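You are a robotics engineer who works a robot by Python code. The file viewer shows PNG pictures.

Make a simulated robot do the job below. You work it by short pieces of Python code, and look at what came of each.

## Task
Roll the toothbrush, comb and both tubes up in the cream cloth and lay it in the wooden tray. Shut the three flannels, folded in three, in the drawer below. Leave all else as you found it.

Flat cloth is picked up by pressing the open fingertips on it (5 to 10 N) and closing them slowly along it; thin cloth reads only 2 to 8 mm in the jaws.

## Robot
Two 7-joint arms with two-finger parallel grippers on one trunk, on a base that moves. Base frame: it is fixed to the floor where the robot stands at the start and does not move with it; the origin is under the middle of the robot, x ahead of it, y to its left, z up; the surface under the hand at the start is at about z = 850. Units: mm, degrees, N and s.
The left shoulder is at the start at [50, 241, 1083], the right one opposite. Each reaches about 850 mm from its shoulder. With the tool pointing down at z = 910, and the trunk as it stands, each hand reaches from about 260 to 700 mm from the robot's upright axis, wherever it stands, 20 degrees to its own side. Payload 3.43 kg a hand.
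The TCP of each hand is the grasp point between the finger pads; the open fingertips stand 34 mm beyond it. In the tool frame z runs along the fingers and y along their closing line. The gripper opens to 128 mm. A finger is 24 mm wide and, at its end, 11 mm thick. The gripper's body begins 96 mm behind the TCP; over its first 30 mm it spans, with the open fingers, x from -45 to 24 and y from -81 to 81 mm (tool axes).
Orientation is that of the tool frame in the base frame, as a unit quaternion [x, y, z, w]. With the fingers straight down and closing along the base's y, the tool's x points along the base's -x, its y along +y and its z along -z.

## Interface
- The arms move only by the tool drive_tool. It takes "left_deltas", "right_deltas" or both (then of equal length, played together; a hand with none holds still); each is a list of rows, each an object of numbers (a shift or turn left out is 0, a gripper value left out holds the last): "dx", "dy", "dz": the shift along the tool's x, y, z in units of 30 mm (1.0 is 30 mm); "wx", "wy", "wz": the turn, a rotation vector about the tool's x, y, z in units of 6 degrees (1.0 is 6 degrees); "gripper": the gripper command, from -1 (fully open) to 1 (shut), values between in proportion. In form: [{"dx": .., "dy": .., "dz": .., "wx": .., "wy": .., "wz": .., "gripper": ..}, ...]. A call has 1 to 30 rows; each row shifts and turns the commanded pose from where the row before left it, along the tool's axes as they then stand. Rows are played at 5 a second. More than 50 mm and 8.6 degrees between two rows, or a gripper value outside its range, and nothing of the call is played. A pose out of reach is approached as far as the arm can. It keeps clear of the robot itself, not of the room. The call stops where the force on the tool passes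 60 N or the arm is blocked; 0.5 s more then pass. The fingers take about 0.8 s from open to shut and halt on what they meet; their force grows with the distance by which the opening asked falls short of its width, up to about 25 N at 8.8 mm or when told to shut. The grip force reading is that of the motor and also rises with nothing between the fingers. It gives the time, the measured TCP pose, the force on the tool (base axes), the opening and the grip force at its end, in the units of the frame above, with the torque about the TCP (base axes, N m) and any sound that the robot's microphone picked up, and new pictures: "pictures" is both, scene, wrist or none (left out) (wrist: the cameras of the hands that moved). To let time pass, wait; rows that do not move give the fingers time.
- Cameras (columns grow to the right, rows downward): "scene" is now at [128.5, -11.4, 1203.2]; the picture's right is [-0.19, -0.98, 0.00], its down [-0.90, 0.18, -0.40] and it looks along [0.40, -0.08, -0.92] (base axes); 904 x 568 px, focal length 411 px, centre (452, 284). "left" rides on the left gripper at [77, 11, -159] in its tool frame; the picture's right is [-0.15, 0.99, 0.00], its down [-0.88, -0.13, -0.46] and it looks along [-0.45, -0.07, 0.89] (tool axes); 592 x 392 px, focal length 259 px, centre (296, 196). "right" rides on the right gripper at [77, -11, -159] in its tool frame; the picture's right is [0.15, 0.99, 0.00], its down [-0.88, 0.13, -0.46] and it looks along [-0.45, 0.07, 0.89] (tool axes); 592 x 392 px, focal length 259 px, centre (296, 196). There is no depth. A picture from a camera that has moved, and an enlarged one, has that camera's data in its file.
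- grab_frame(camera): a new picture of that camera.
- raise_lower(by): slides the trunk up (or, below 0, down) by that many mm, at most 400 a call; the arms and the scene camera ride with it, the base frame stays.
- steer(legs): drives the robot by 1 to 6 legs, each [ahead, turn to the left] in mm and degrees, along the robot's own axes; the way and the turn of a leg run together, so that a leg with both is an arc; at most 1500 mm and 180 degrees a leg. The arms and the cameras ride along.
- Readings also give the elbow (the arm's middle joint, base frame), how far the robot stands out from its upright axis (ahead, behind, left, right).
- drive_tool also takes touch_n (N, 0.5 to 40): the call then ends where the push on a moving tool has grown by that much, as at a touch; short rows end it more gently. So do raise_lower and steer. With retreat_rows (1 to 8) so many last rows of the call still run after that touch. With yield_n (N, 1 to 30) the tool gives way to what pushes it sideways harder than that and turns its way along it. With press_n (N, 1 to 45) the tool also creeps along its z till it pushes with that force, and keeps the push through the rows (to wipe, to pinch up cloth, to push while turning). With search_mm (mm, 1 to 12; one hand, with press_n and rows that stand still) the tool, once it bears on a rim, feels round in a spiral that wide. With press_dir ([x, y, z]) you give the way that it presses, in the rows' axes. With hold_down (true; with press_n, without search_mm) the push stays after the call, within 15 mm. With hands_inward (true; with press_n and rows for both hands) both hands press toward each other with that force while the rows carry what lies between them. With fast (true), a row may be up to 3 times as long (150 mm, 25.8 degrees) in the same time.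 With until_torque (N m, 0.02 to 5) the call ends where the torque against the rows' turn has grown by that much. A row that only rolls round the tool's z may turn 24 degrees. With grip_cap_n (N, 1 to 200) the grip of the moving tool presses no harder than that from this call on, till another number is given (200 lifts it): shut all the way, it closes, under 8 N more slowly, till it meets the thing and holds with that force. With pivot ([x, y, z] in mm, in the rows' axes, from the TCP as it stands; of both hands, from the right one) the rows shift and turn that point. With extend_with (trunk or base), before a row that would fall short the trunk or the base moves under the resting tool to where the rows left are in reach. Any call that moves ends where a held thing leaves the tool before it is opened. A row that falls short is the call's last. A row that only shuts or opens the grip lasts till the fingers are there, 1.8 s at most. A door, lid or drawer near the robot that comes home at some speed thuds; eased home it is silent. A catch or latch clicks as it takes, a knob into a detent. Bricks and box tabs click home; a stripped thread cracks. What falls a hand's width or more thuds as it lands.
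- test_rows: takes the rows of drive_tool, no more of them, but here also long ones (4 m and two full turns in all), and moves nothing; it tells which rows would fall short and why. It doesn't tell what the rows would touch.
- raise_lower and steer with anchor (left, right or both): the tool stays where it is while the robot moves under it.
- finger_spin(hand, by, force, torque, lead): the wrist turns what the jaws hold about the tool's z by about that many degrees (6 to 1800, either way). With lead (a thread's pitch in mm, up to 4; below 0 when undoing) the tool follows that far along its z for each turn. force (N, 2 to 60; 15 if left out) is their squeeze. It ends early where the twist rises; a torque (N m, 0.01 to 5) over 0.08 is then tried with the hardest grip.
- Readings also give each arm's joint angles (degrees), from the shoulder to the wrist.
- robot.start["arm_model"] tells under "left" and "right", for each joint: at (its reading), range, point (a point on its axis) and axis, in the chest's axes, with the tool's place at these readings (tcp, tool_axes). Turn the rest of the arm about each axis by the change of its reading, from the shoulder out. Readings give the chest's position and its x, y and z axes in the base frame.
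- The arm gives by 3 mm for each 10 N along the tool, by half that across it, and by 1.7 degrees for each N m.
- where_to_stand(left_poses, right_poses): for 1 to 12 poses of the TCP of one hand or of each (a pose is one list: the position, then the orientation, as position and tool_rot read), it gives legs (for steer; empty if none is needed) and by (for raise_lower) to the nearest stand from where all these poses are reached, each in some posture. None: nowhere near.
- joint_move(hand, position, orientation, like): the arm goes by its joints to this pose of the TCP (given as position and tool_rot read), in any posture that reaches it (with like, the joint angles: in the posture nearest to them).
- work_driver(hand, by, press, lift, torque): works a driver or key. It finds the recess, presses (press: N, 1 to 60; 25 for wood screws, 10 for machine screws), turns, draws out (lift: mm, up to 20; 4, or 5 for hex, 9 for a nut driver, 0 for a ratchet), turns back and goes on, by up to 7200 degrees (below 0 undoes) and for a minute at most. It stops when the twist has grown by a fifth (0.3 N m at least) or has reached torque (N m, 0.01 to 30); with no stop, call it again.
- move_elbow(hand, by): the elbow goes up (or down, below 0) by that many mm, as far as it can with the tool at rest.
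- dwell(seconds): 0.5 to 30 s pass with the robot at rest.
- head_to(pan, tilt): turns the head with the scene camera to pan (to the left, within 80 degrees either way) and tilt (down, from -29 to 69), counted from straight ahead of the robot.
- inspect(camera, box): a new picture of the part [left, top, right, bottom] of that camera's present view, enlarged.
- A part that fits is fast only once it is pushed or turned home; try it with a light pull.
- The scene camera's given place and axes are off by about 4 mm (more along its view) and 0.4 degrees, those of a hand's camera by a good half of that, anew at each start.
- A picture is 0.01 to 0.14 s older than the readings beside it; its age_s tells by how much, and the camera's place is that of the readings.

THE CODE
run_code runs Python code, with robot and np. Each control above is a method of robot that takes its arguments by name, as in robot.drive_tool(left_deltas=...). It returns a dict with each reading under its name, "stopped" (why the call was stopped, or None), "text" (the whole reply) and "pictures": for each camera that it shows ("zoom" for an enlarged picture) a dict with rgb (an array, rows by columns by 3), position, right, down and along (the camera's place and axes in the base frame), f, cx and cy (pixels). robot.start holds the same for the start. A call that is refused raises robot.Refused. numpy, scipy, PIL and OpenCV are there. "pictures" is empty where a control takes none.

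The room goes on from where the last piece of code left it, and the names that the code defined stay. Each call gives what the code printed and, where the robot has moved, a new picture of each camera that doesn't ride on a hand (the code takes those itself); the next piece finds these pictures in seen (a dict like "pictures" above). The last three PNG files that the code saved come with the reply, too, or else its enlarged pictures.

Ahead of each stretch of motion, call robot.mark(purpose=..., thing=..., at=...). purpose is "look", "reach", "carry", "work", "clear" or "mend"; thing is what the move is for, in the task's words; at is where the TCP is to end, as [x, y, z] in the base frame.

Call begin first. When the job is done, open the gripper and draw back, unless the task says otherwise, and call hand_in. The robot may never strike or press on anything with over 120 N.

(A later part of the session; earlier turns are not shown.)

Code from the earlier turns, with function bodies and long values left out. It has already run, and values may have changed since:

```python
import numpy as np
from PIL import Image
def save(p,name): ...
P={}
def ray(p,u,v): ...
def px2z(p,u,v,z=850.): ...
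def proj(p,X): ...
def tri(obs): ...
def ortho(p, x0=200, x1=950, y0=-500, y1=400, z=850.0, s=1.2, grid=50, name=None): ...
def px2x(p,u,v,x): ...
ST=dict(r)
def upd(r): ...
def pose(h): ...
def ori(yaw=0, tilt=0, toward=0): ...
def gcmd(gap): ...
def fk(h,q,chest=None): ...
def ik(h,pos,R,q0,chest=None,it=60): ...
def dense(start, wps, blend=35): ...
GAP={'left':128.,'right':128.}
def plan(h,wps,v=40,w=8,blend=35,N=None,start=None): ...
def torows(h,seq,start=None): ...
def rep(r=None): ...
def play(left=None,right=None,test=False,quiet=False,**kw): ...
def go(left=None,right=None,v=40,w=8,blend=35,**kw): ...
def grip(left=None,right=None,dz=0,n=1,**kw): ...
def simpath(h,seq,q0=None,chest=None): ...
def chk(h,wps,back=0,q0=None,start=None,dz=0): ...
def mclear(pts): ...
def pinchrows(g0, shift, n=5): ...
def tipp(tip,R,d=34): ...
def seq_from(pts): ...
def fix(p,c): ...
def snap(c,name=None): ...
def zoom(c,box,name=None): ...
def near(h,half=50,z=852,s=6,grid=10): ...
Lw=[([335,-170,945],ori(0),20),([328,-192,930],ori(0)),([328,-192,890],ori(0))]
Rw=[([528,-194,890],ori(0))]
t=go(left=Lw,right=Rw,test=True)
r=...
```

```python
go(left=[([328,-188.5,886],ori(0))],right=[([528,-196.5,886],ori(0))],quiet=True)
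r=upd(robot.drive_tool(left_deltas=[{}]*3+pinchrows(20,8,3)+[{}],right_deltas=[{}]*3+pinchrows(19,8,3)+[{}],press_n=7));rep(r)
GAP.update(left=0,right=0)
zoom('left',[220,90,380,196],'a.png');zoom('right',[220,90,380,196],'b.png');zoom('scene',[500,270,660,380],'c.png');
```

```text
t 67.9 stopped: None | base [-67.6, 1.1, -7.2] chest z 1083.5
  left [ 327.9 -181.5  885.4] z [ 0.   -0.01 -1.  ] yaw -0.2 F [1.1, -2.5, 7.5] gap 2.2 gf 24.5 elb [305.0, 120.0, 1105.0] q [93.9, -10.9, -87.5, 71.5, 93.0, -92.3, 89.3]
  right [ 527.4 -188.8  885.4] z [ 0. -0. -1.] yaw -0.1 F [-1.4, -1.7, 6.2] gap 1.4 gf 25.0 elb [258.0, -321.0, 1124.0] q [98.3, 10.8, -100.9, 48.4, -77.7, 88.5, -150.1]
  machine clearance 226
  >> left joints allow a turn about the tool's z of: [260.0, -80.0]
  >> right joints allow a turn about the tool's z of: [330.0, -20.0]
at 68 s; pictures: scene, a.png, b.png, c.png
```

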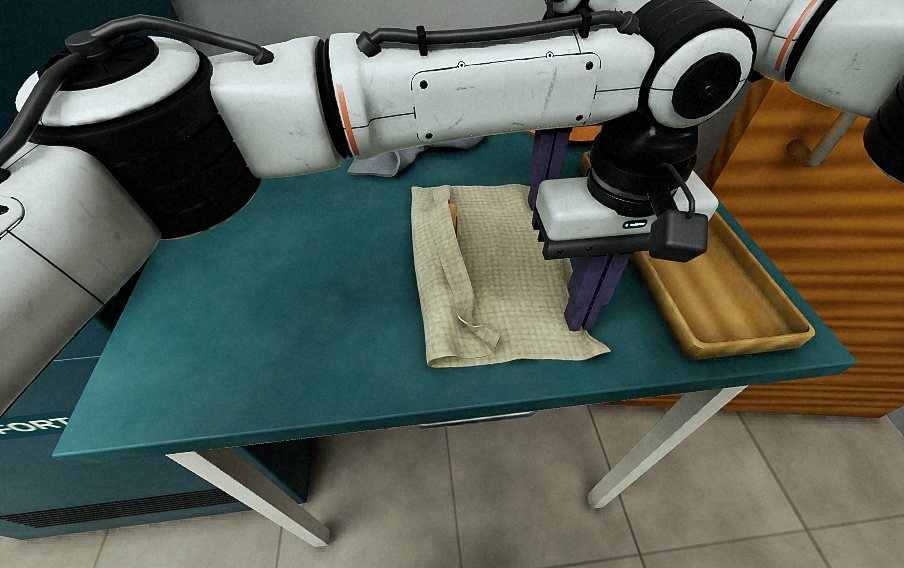

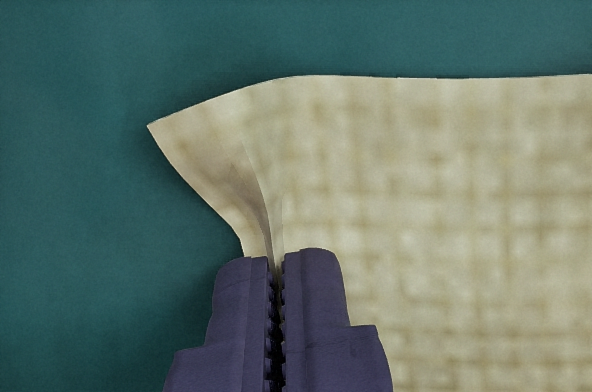

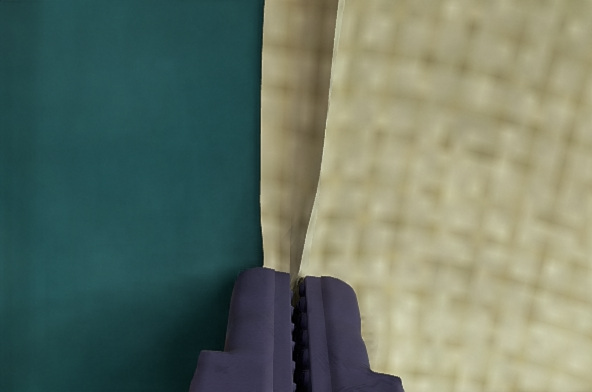

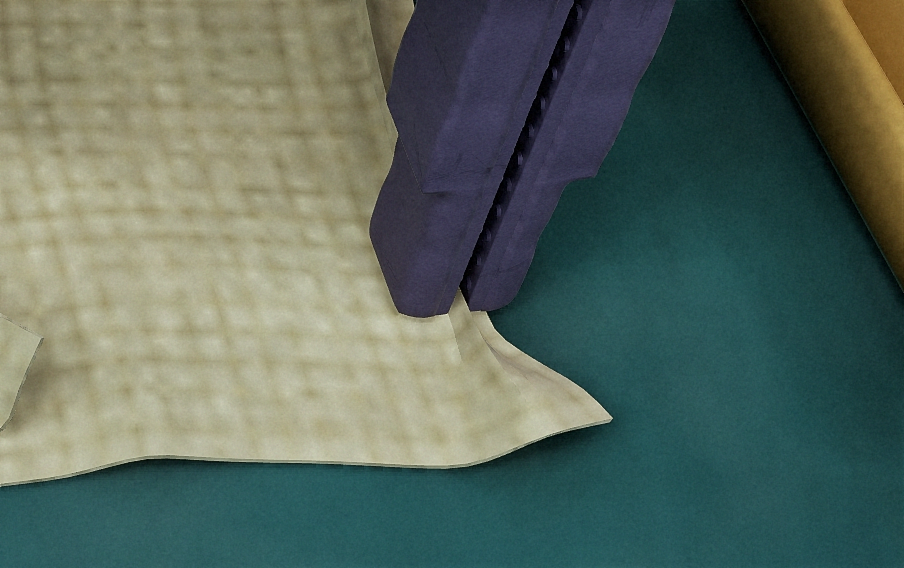

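```python
arc=[(-183,860,0),(-174,884,0),(-156,914,1),(-128,940,3),(-95,954,5),(-60,958,7),(-26,950,9),(1,929,11),(17,901,12),(24,877,12),(25,864,12)]
Ls=seq_from([([328+3*i/10,y+4,z],ori(0,t,0)) for i,(y,z,t) in enumerate(arc)])
Rs=seq_from([([527.5-3*i/10,y-4+2*i/10,z],ori(0,t,0)) for i,(y,z,t) in enumerate(arc)])
print(min(x[2] for x in simpath('left',Ls)))
t=play(Ls,Rs,test=True)
if 'every row' in t:
    robot.mark(purpose='work',thing='roll the things up in the cream cloth',at=list(Rs[-1][0]))
    r=play(Ls,Rs,pictures='wrist')
    save(r['pictures']['left'],'a.png');save(r['pictures']['right'],'b.png');zoom('scene',[340,260,540,400],'c.png');
```

```text
72.09080116164493
11 rows: every row is in reach
t 70.5 stopped: None | base [-67.6, 1.1, -7.2] chest z 1084.0
  left [324.5  30.2 894.4] z [ 0.2   0.01 -0.98] yaw -0.1 F [-0.2, 1.2, -0.9] gap 2.2 gf 24.7 elb [310.0, 327.0, 1124.0] q [98.1, 28.1, -89.8, 121.4, 86.8, -92.2, 99.9]
  right [517.9  23.8 893.1] z [ 0.21  0.   -0.98] yaw 0.3 F [-1.7, -0.6, 0.7] gap 1.4 gf 24.9 elb [262.0, -194.0, 1132.0] q [99.9, -12.7, -101.1, 45.4, -83.0, 79.9, -129.3]
  machine clearance 73
  >> left joints allow a turn about the tool's z of: [270.0, -70.0]
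  >> right joints allow a turn about the tool's z of: [300.0, -40.0]
at 71 s; pictures: scene, a.png, b.png, c.png
```

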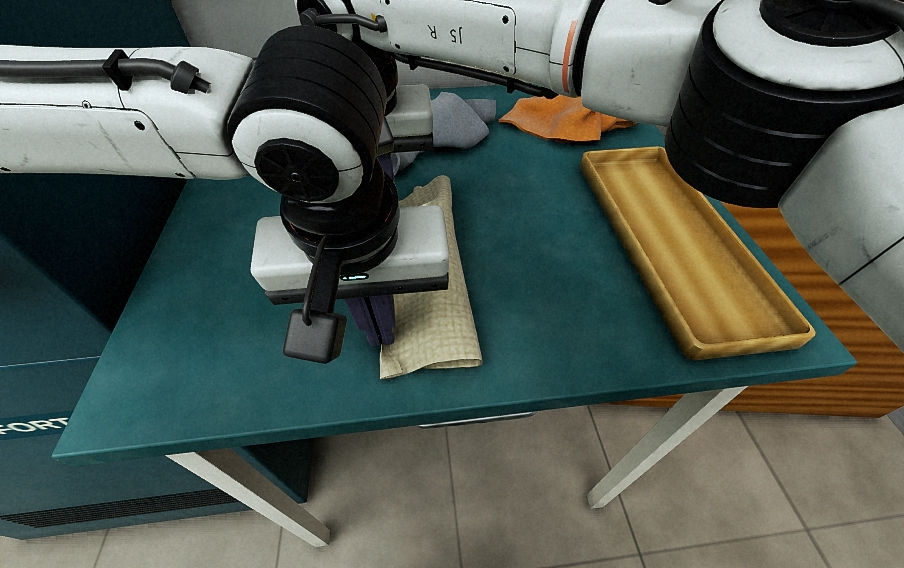

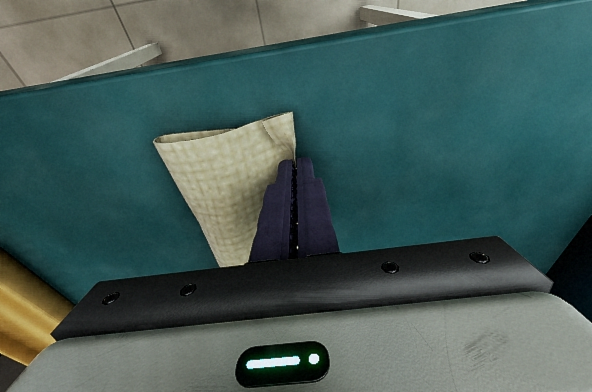

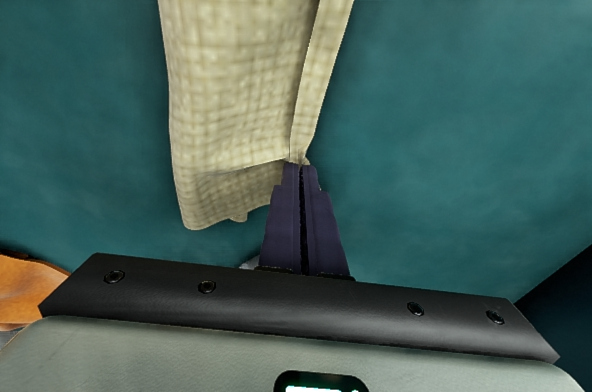

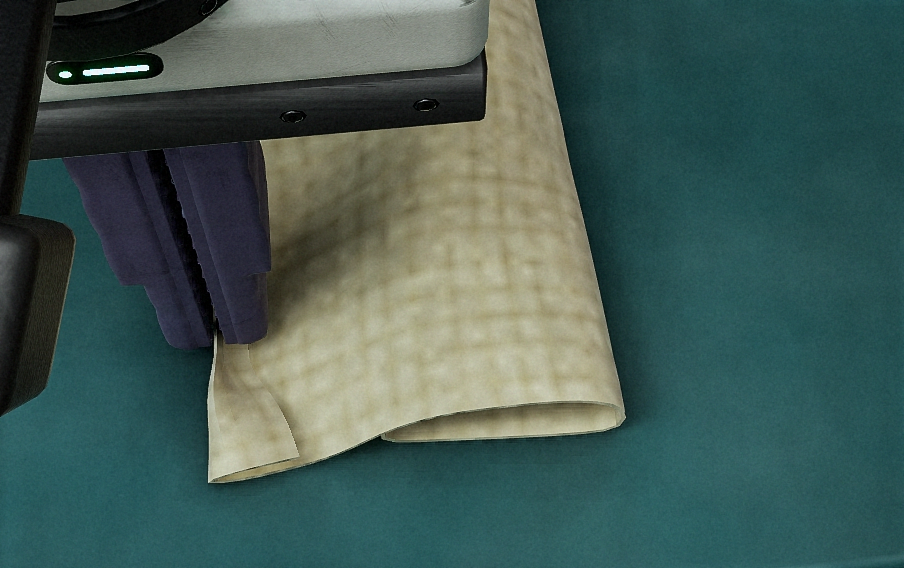

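```python
robot.mark(purpose='clear',thing='cream cloth',at=list(pose('right')[0]))
r=grip(left=24,right=24,pictures='wrist')
zoom('left',[140,80,380,240],'a.png');save(r['pictures']['right'],'b.png');zoom('scene',[340,260,540,400],'c.png');
```

```text
t 71.9 stopped: None | base [-67.6, 1.1, -7.2] chest z 1084.0
  left [324.4  30.2 894.8] z [ 0.2   0.01 -0.98] yaw -0.1 F [-0.3, 1.1, -1.2] gap 24.1 gf 0.0 elb [310.0, 327.0, 1124.0] q [98.2, 28.1, -89.7, 121.4, 86.9, -92.2, 99.9]
  right [517.7  23.8 893.5] z [ 0.21 -0.   -0.98] yaw -0.2 F [-1.5, -0.3, 0.8] gap 24.5 gf 0.0 elb [262.0, -193.0, 1132.0] q [100.0, -12.8, -101.1, 45.4, -83.0, 80.0, -128.8]
  machine clearance 73
  >> left joints allow a turn about the tool's z of: [270.0, -70.0]
  >> right joints allow a turn about the tool's z of: [300.0, -40.0]
at 72 s; pictures: scene, a.png, b.png, c.png
```

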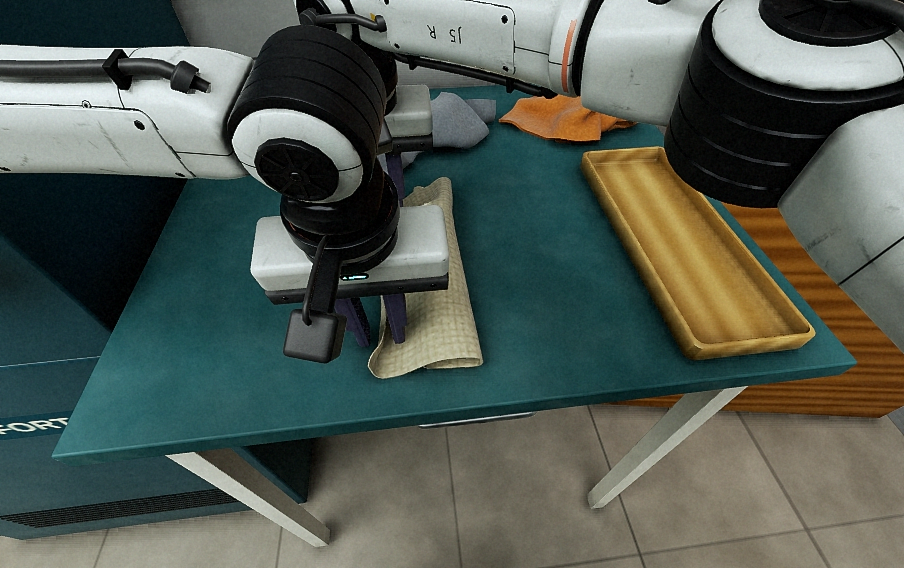

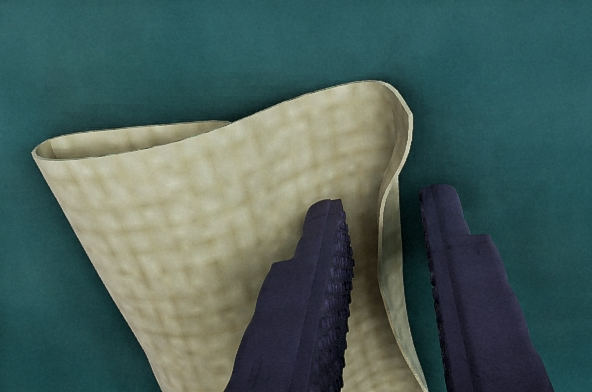

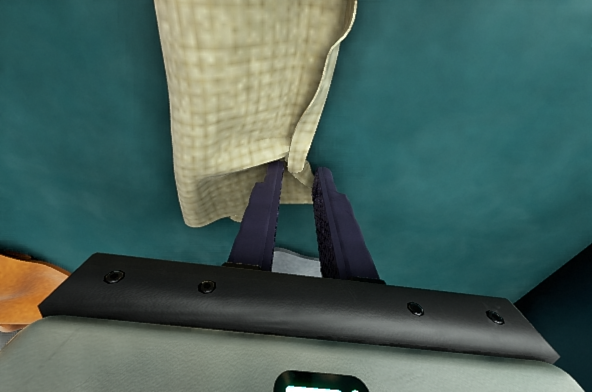

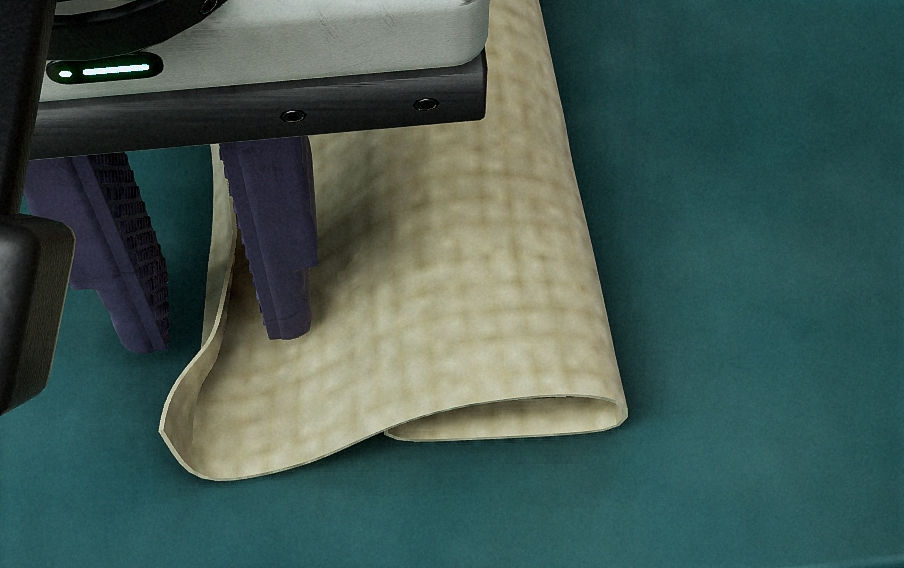

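```python
pl,_=pose('left');pr,_=pose('right')
Lw=[(pl+[-3,40,-3],ori(0,12,0)),(pl+[-15,75,45],ori(0,8,0)),([290,200,960],ori(0))]
Rw=[(tipp([524,62,859],ori(0,18,0)),ori(0,18,0)),(tipp([520,66,900],ori(0,18,0)),ori(0,18,0)),([450,-30,965],ori(0,7,0),84)]
print(chk('left',Lw),chk('right',Rw))
t=go(left=Lw,right=Rw,v=25,blend=12,test=True)
if 'every row' in t:
    robot.mark(purpose='clear',thing='cream cloth',at=[450,-30,965])
    r=go(left=Lw,right=Rw,v=25,blend=12,pictures='wrist')
    P['lb']=r['pictures']['left'];P['rb']=snap('right')
    save(P['lb'],'a.png');save(P['rb'],'b.png');P['zb']=zoom('scene',[300,170,580,400],'c.png');
```

```text
{'err': np.float64(0.0), 'clear': 81, 'q': array([ 104.,   63.,  -81.,  129.,  109., -102.,   76.]), 'elb': array([ 203.,  479., 1126.]), 'qmin': array([  98.,   33.,  -90.,  125.,   86., -102.,   76.]), 'qmax': array([104.,  63., -81., 130., 109., -92.,  99.])} {'err': np.float64(0.3), 'clear': 268, 'q': array([ 109.,    3.,  -96.,   70.,  -76.,   88., -121.]), 'elb': array([ 252., -278., 1183.]), 'qmin': array([ 101.,  -16., -102.,   48.,  -86.,   77., -124.]), 'qmax': array([ 109.,    3.,  -96.,   70.,  -76.,   88., -121.])}
9 rows: every row is in reach
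t 74.5 stopped: None | base [-67.6, 1.1, -7.2] chest z 1083.7
  left [290.  200.3 959.8] z [ 0. -0. -1.] yaw 0.1 F [0.8, 0.1, 0.1] gap 24.1 gf 0.1 elb [202.0, 479.0, 1124.0] q [103.3, 62.7, -80.0, 129.5, 108.9, -102.5, 76.4]
  right [450.5 -30.9 965.2] z [ 0.12 -0.   -0.99] yaw 0.5 F [-0.5, 0.6, -1.4] gap 83.9 gf 0.0 elb [251.0, -278.0, 1185.0] q [109.6, 3.1, -97.0, 69.9, -75.7, 87.8, -121.5]
  machine clearance 128
  >> left joints allow a turn about the tool's z of: [250.0, -100.0]
  >> right joints allow a turn about the tool's z of: [310.0, -50.0]
at 74 s; pictures: scene, a.png, b.png, c.png
```

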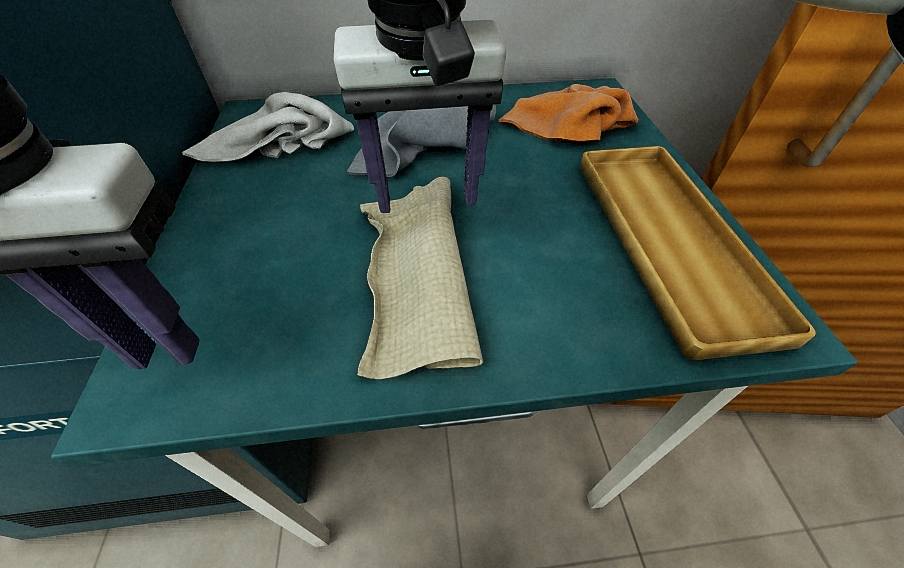

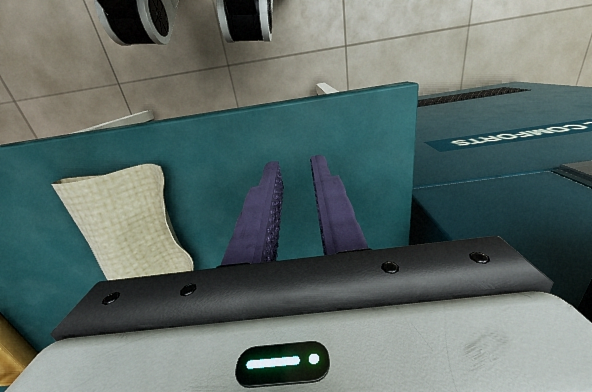

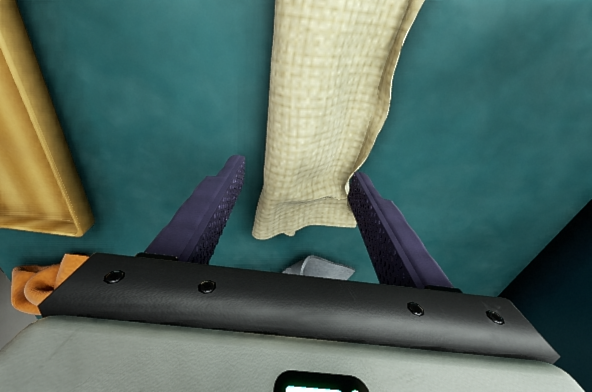

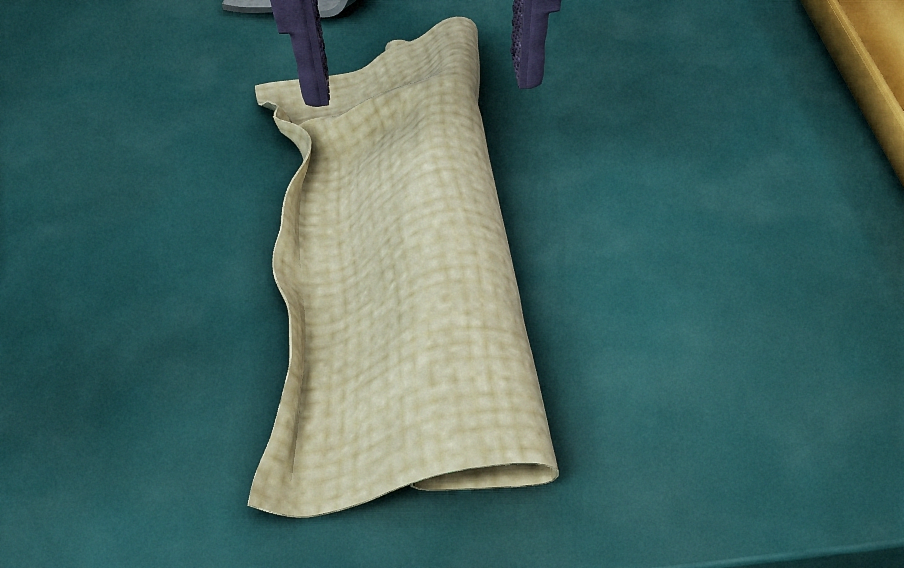

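```python
a=ortho(P['rb'],x0=260,x1=620,y0=-120,y1=100,z=858,s=2.4,grid=20);b=ortho(P['zb'],x0=260,x1=620,y0=-120,y1=100,z=858,s=2.4,grid=20)
Image.fromarray(np.hstack([a,b])).save('o1.png')
zoom('right',[220,100,420,260],'a.png')
p=snap('scene');ortho(p,name='o2.png',x0=230,x1=680,y0=-480,y1=-220,z=880,s=2,grid=20);
for nm,pa,pb in[('nearL',(697,348),None),('nearR',(813,333),None),('farL',(585,153),None),('farR',(664,148),None)]:
    print(nm,px2z(p,*pa,880),px2z(p,*pa,875))
print(tri([(P['s3'],790,443),(p,697,348)]),tri([(P['s3'],660,189),(p,585,153)]))
```

```text
nearL [ 265.33 -274.14  880.  ] [ 267.92 -277.92  875.  ]
nearR [ 267.85 -397.12  880.  ] [ 270.48 -402.69  875.  ]
farL [ 603.7  -276.43  880.  ] [ 611.21 -280.24  875.  ]
farR [ 602.46 -399.56  880.  ] [ 609.96 -405.17  875.  ]
(array([ 262.03, -269.87,  887.81]), [array([-1.7,  0.8]), array([ 1.2, -0.8])]) (array([ 576.79, -263.51,  899.22]), [array([-1. ,  0.9]), array([ 0.7, -0.9])])
at 74 s; pictures: o1.png, a.png, o2.png
```

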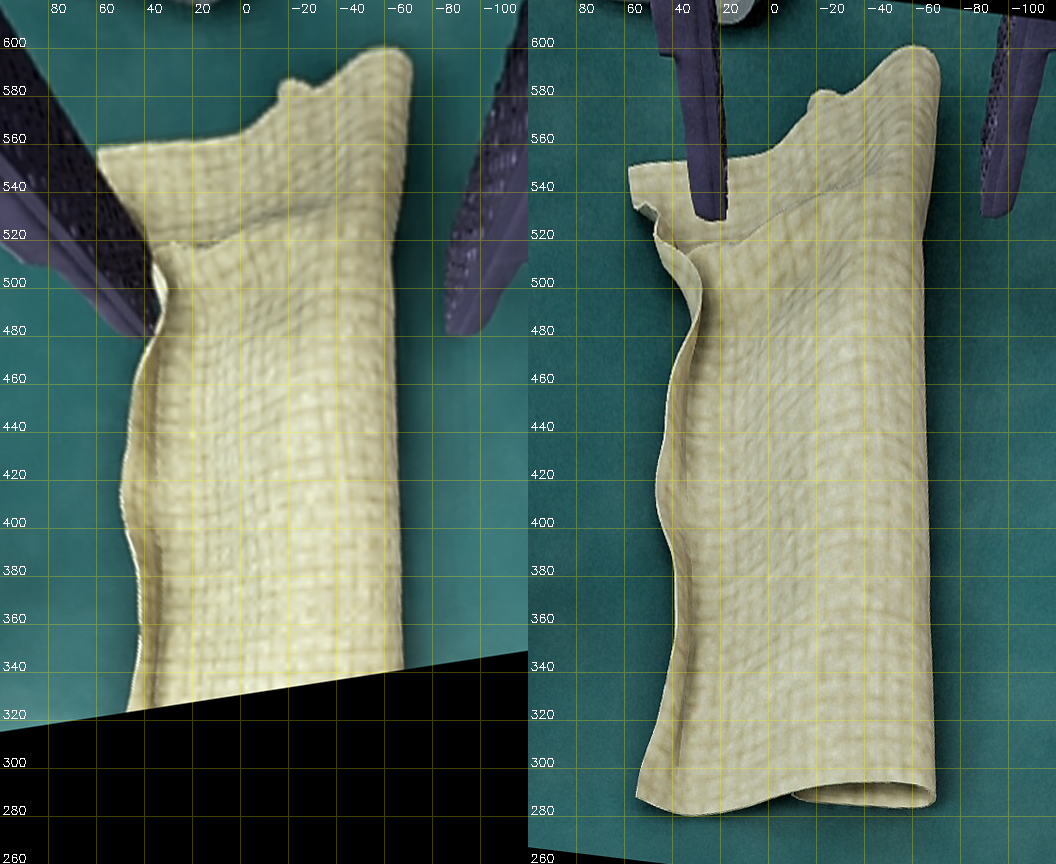

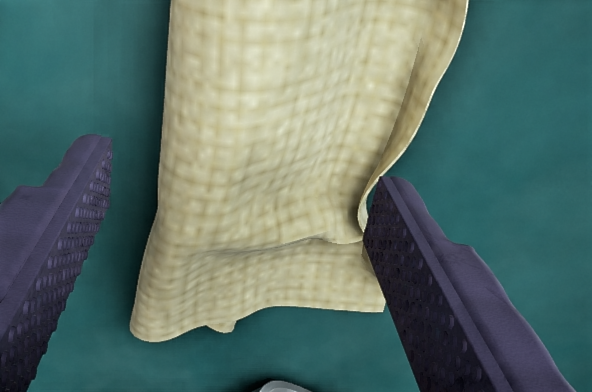

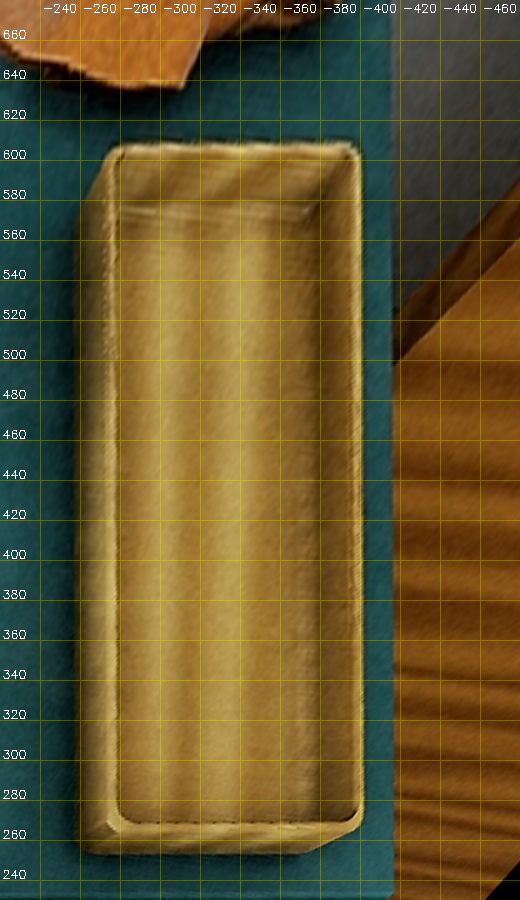

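```python
robot.mark(purpose='reach',thing='the roll',at=[438,-37,887])
r=go(right=[([438,-37,935],ori(0),72),([438,-37,897],ori(0))],v=30,quiet=True)
r=go(right=[([438,-37,887.5],ori(0))],v=5,touch_n=6)
zoom('scene',[300,170,580,400],'a.png')
r=grip(right=0,grip_cap_n=10,pictures='wrist');save(r['pictures']['right'],'b.png')
zoom('scene',[300,170,580,400],'c.png');
```

```text
t 76.7 stopped: None | base [-67.6, 1.1, -7.2] chest z 1083.7
  left [289.6 200.1 959.6] z [ 0. -0. -1.] yaw 0.1 F [0.4, 0.0, -0.2] gap 24.1 gf 0.1 elb [202.0, 479.0, 1124.0] q [103.3, 62.7, -80.0, 129.6, 108.9, -102.5, 76.5]
  right [438.5 -36.8 888.4] z [-0. -0. -1.] yaw -0.1 F [-1.2, 0.4, -0.4] gap 71.8 gf 0.0 elb [262.0, -279.0, 1142.0] q [101.4, 3.1, -99.7, 69.0, -75.9, 85.9, -122.3]
  machine clearance 129
  >> right joints allow a turn about the tool's z of: [310.0, -50.0]
t 79.0 stopped: None | base [-67.6, 1.1, -7.2] chest z 1083.8
  left [289.5 200.1 959.6] z [ 0. -0. -1.] yaw 0.1 F [0.5, -0.2, -0.1] gap 24.1 gf 0.1 elb [202.0, 479.0, 1124.0] q [103.2, 62.7, -80.0, 129.6, 108.9, -102.4, 76.5]
  right [437.8 -37.1 888.9] z [ 0.  0. -1.] yaw -0.2 F [-0.4, 1.4, 2.1] gap 41.9 gf 8.7 elb [262.0, -281.0, 1142.0] q [101.5, 3.5, -99.7, 69.9, -76.1, 85.5, -121.9]
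  machine clearance 129
  >> right joints allow a turn about the tool's z of: [310.0, -50.0]
at 80 s; pictures: scene, a.png, b.png, c.png
```

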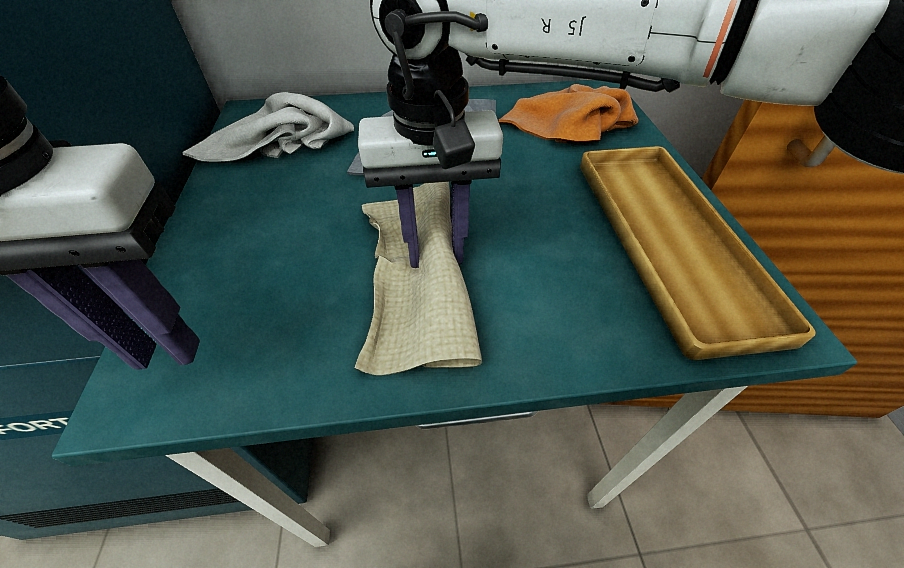

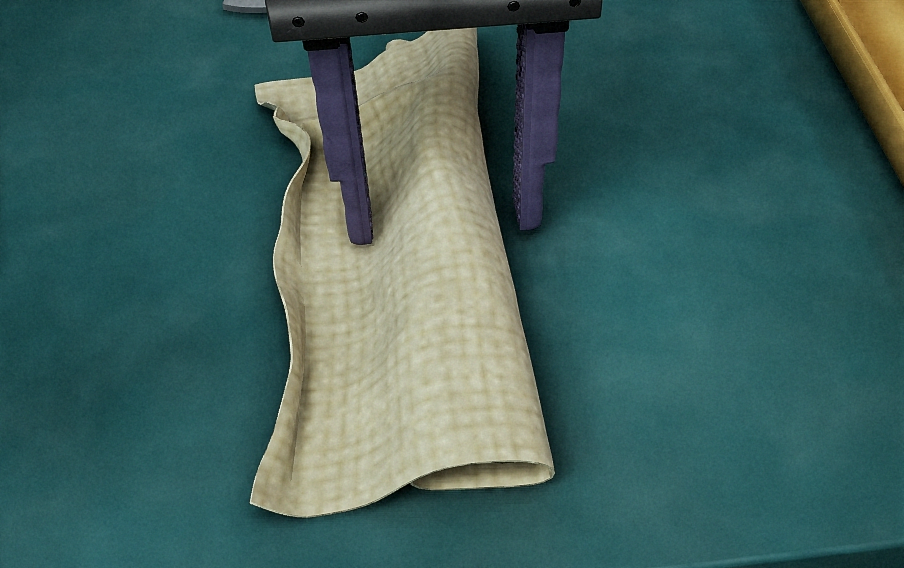

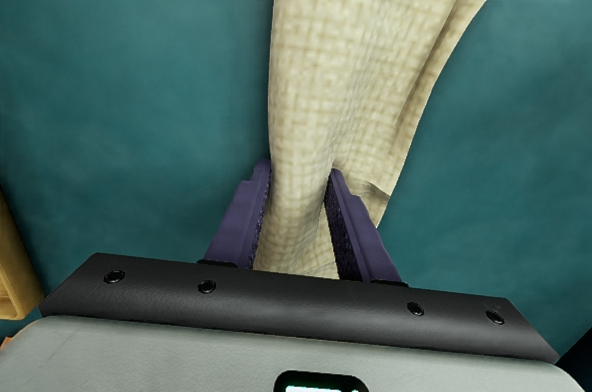

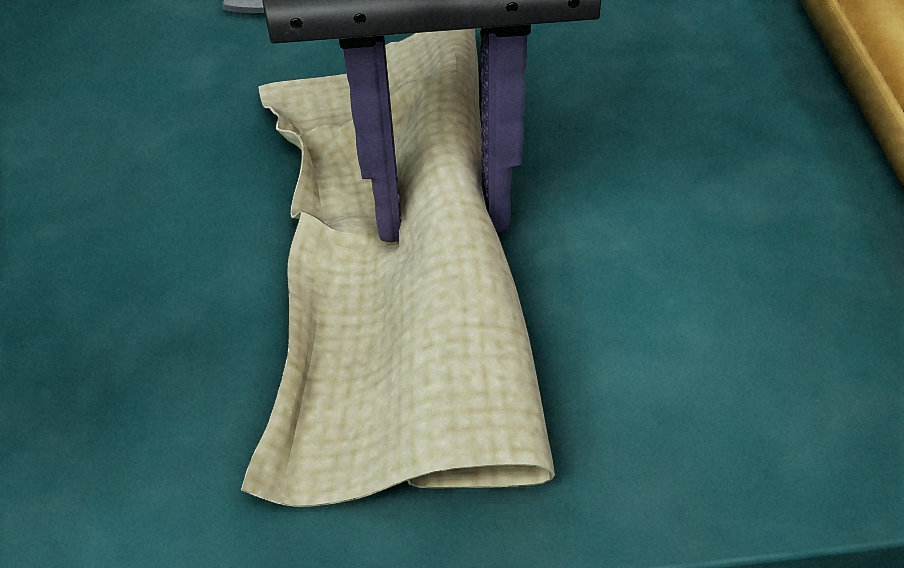

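```python
robot.mark(purpose='carry',thing='the roll',at=[438,-150,985])
r=go(right=[([438,-42,960],ori(0)),([438,-150,985],ori(0))],v=22,pictures='wrist');save(r['pictures']['right'],'b.png')
zoom('scene',[380,110,700,380],'c.png');snap('left','a.png');
```

```text
t 81.3 stopped: stopped in row 4 (right hand): the held thing left the tool; the commanded pose is now the measured one | base [-67.6, 1.1, -7.2] chest z 1083.7
  left [289.7 200.2 959.6] z [ 0. -0. -1.] yaw 0.1 F [0.8, -0.1, -0.2] gap 24.1 gf 0.0 elb [202.0, 479.0, 1124.0] q [103.3, 62.7, -80.0, 129.6, 108.9, -102.5, 76.5]
  right [439.  -52.8 956. ] z [-0.   -0.01 -1.  ] yaw 0.5 F [-0.6, -0.2, -0.4] gap 17.8 gf 0.1 elb [254.0, -287.0, 1173.0] q [107.1, 4.7, -95.9, 67.4, -72.6, 93.0, -125.1]
  machine clearance 129
  >> right joints allow a turn about the tool's z of: [320.0, -40.0]
  >> stopped in row 4 (right hand): the held thing left the tool; the commanded pose is now the measured one
at 82 s; pictures: scene, b.png, c.png, a.png
```

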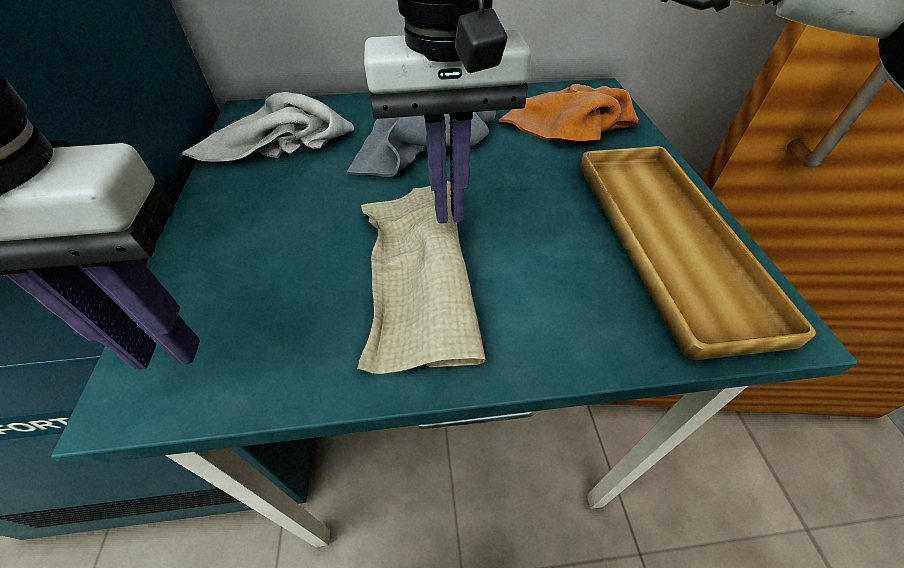

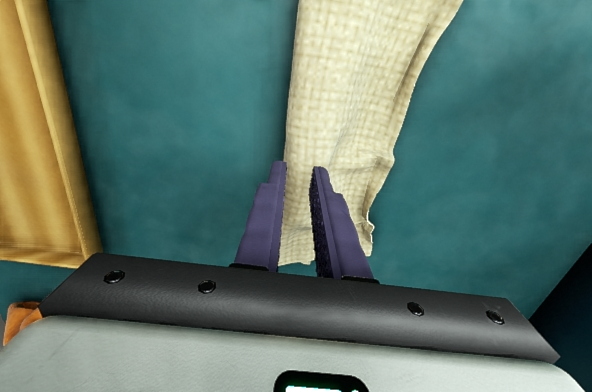

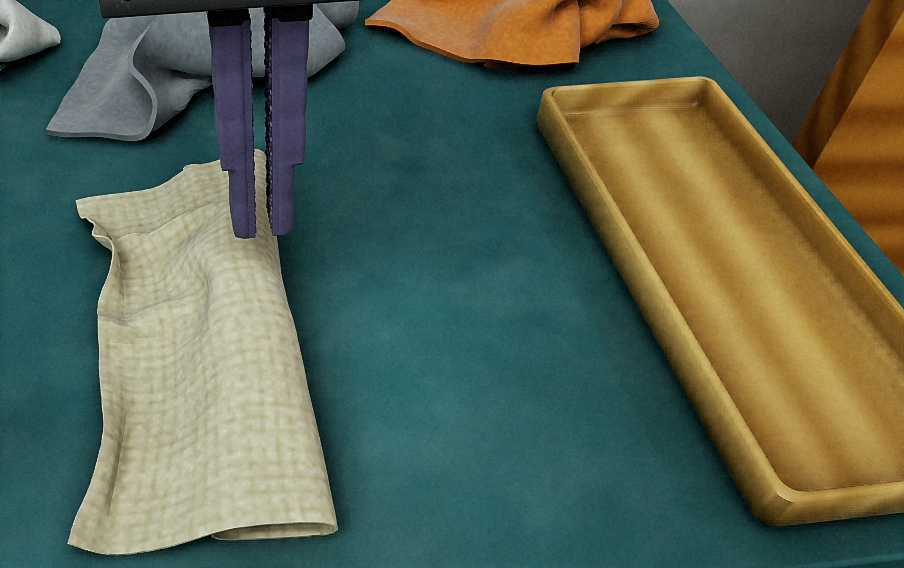

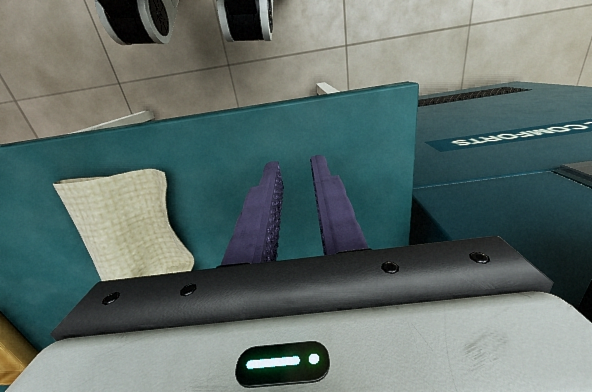

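```python
GAP['right']=ST['right_finger_gap']
zs=zoom('scene',[330,170,530,390],'a.png');zr=zoom('right',[230,0,480,280],'b.png')
a=ortho(snap('right'),x0=260,x1=620,y0=-120,y1=100,z=860,s=2.4,grid=20);b=ortho(zs,x0=260,x1=620,y0=-120,y1=100,z=860,s=2.4,grid=20)
im=np.hstack([a,b]).astype(float);im=np.clip((im-110)*2.2+90,0,255).astype(np.uint8)
Image.fromarray(im).save('o1.png')
```

```text
at 82 s; pictures: a.png, b.png, o1.png
```

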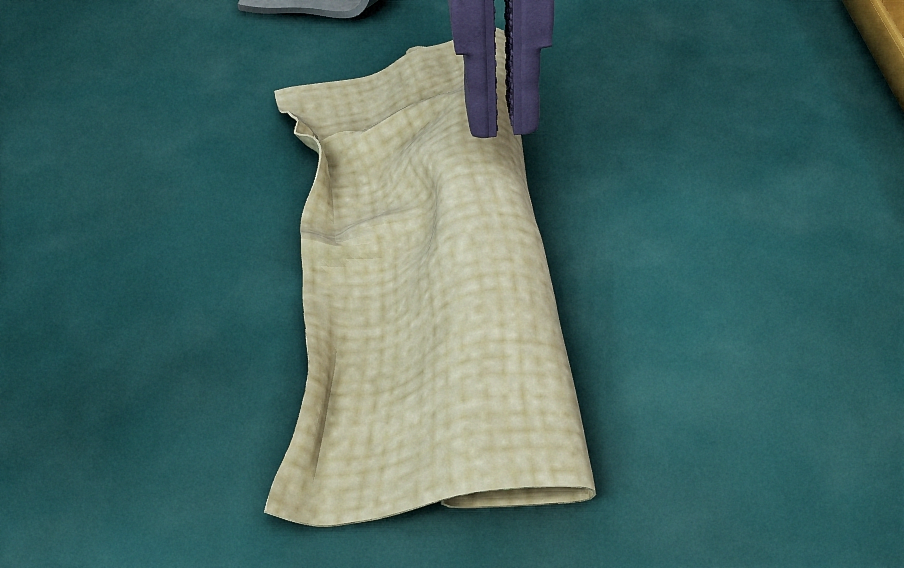

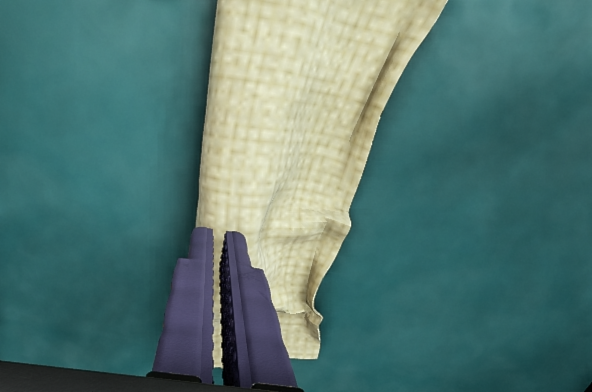

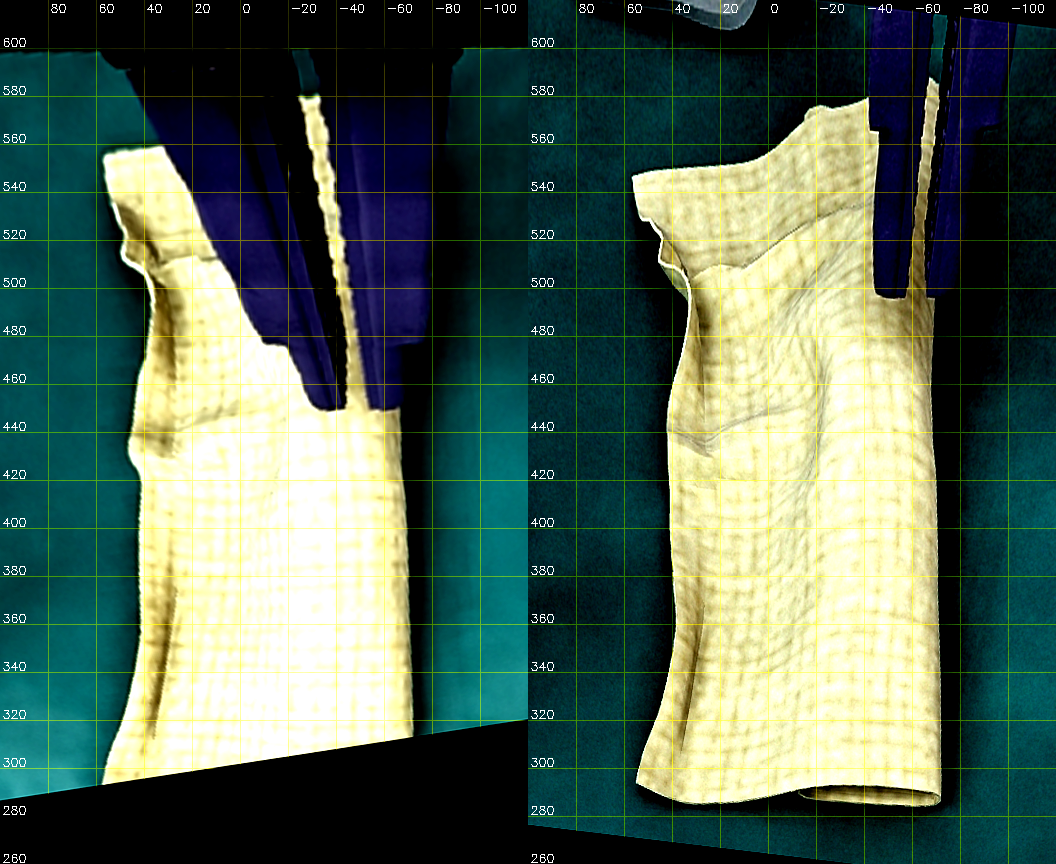

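```python
robot.mark(purpose='mend',thing='the roll',at=[450,-42,886])
Rg=ori(1.5)
r=go(right=[([450,-42,935],Rg,68),([450,-42,892],Rg)],v=22,quiet=True)
r=go(right=[([450,-42,884.5],Rg)],v=4)
r=grip(right=0,grip_cap_n=17)
zoom('scene',[330,170,530,390],'a.png')
p,_=pose('right')
r=play(right=[(p+[0,0,2.5*k],Rg,None) for k in (1,2,3,4,5,6,7,7,7)],pictures='wrist');save(r['pictures']['right'],'b.png')
zoom('scene',[330,170,530,390],'c.png');
```

```text
t 84.2 stopped: None | base [-67.6, 1.1, -7.2] chest z 1083.8
  left [289.5 200.  959.7] z [ 0. -0. -1.] yaw 0.1 F [0.5, -0.3, -0.2] gap 24.1 gf 0.1 elb [202.0, 479.0, 1124.0] q [103.3, 62.7, -80.0, 129.6, 108.9, -102.4, 76.5]
  right [450.3 -42.  885.9] z [ 0.01  0.01 -1.  ] yaw 1.7 F [0.1, 1.9, 0.4] gap 68.2 gf 0.7 elb [263.0, -280.0, 1136.0] q [100.2, 3.2, -98.9, 66.9, -77.4, 85.9, -126.1]
  machine clearance 129
  >> right joints allow a turn about the tool's z of: [320.0, -40.0]
t 86.6 stopped: None | base [-67.6, 1.1, -7.2] chest z 1083.7
  left [289.4 200.1 959.7] z [ 0. -0. -1.] yaw 0.1 F [0.4, -0.1, 0.0] gap 24.1 gf 0.0 elb [202.0, 479.0, 1124.0] q [103.2, 62.7, -80.0, 129.6, 108.9, -102.4, 76.5]
  right [449.9 -41.5 886.3] z [ 0.01  0.   -1.  ] yaw 1.7 F [-0.2, -0.4, 3.2] gap 35.8 gf 14.4 elb [263.0, -279.0, 1136.0] q [100.2, 3.0, -98.9, 66.7, -77.5, 86.2, -126.1]
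  machine clearance 129
  >> right joints allow a turn about the tool's z of: [320.0, -40.0]
t 88.7 stopped: None | base [-67.6, 1.1, -7.2] chest z 1083.7
  left [289.7 200.1 959.6] z [ 0. -0. -1.] yaw 0.1 F [0.5, -0.3, -0.2] gap 24.1 gf 0.1 elb [202.0, 479.0, 1124.0] q [103.3, 62.7, -80.0, 129.6, 108.9, -102.5, 76.5]
  right [450.7 -41.5 902.4] z [-0. -0. -1.] yaw 1.7 F [-1.5, 0.0, -2.6] gap 34.6 gf 14.3 elb [263.0, -275.0, 1143.0] q [101.5, 2.4, -97.9, 65.1, -76.3, 88.4, -127.0]
  machine clearance 129
  >> right joints allow a turn about the tool's z of: [320.0, -40.0]
at 89 s; pictures: scene, a.png, b.png, c.png
```

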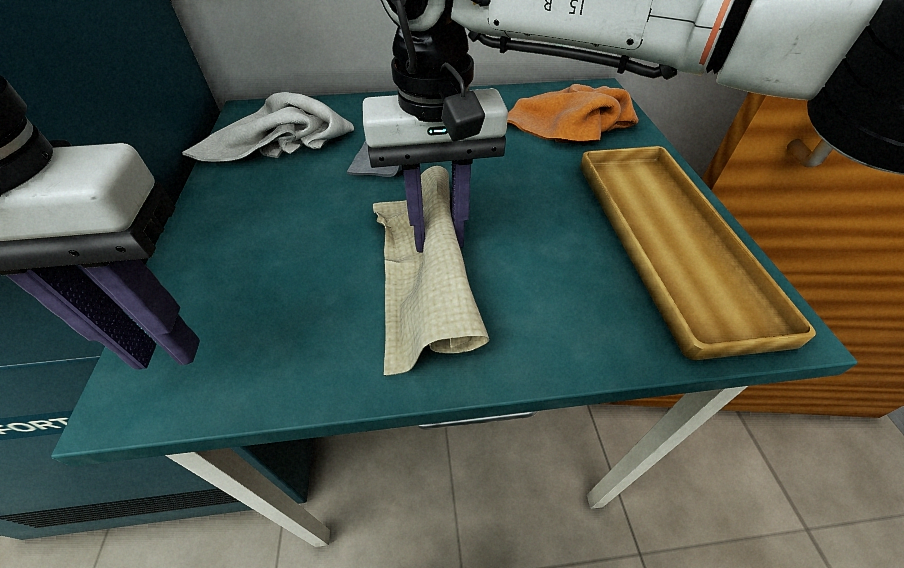

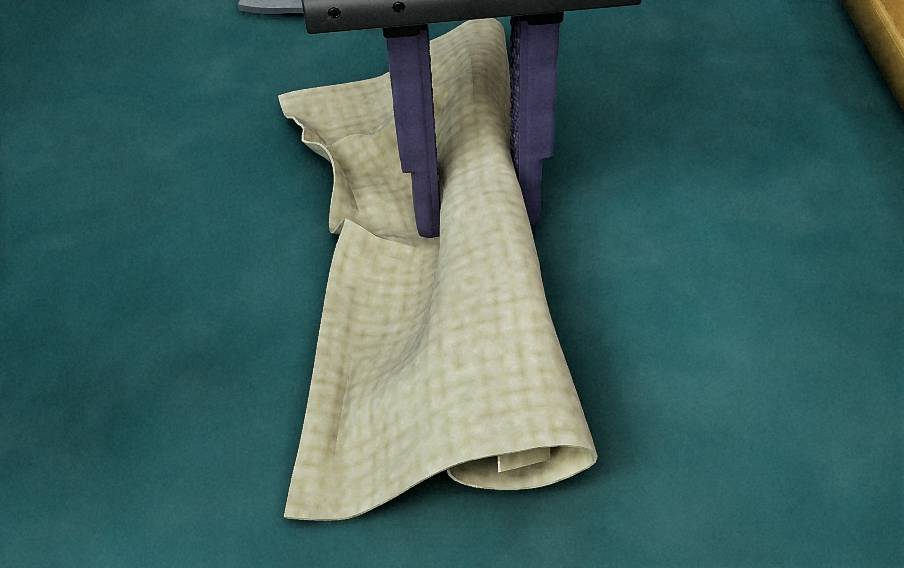

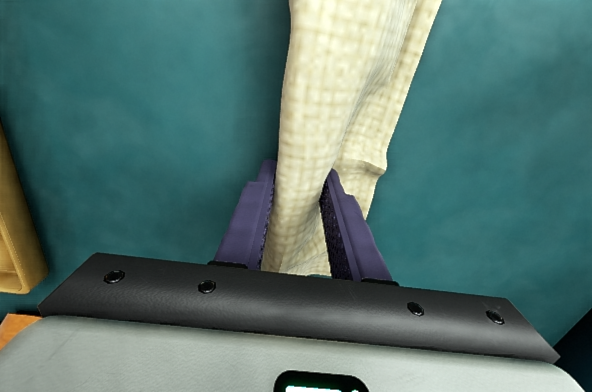

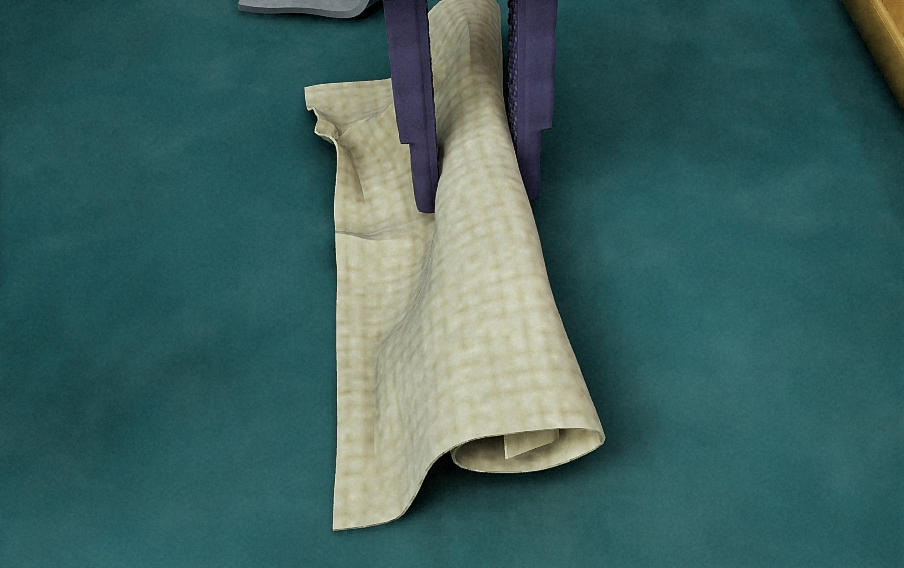

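```python
robot.mark(purpose='carry',thing='the roll',at=[452,-362,975])
Rw=[([451,-55,962],Rg),([452,-200,978],ori(0)),([452,-362,975],ori(0))]
print(chk('right',Rw))
r=go(right=Rw,v=20,pictures='wrist');save(r['pictures']['right'],'b.png')
zs=zoom('scene',[570,110,850,370],'c.png');
```

```text
{'err': np.float64(0.0), 'clear': 378, 'q': array([ 109.,   40.,  -98.,   70.,  -78.,   99., -157.]), 'elb': array([ 172., -458., 1161.]), 'qmin': array([ 103.,    3.,  -98.,   65.,  -78.,   90., -157.]), 'qmax': array([ 109.,   40.,  -95.,   75.,  -73.,   99., -127.])}
t 93.2 stopped: None | base [-67.6, 1.1, -7.2] chest z 1084.1
  left [289.7 200.  959.6] z [ 0. -0. -1.] yaw 0.1 F [0.4, -0.3, 0.2] gap 24.1 gf 0.2 elb [202.0, 480.0, 1124.0] q [103.2, 62.8, -80.0, 129.6, 108.8, -102.4, 76.5]
  right [ 450.1 -363.2  974.6] z [ 0. -0. -1.] yaw -0.3 F [0.4, 1.0, -1.9] gap 34.4 gf 14.2 elb [170.0, -460.0, 1161.0] q [108.8, 40.9, -98.0, 71.0, -78.3, 98.7, -156.7]
  machine clearance 128
  >> right joints allow a turn about the tool's z of: [340.0, -10.0]
at 94 s; pictures: scene, b.png, c.png
```

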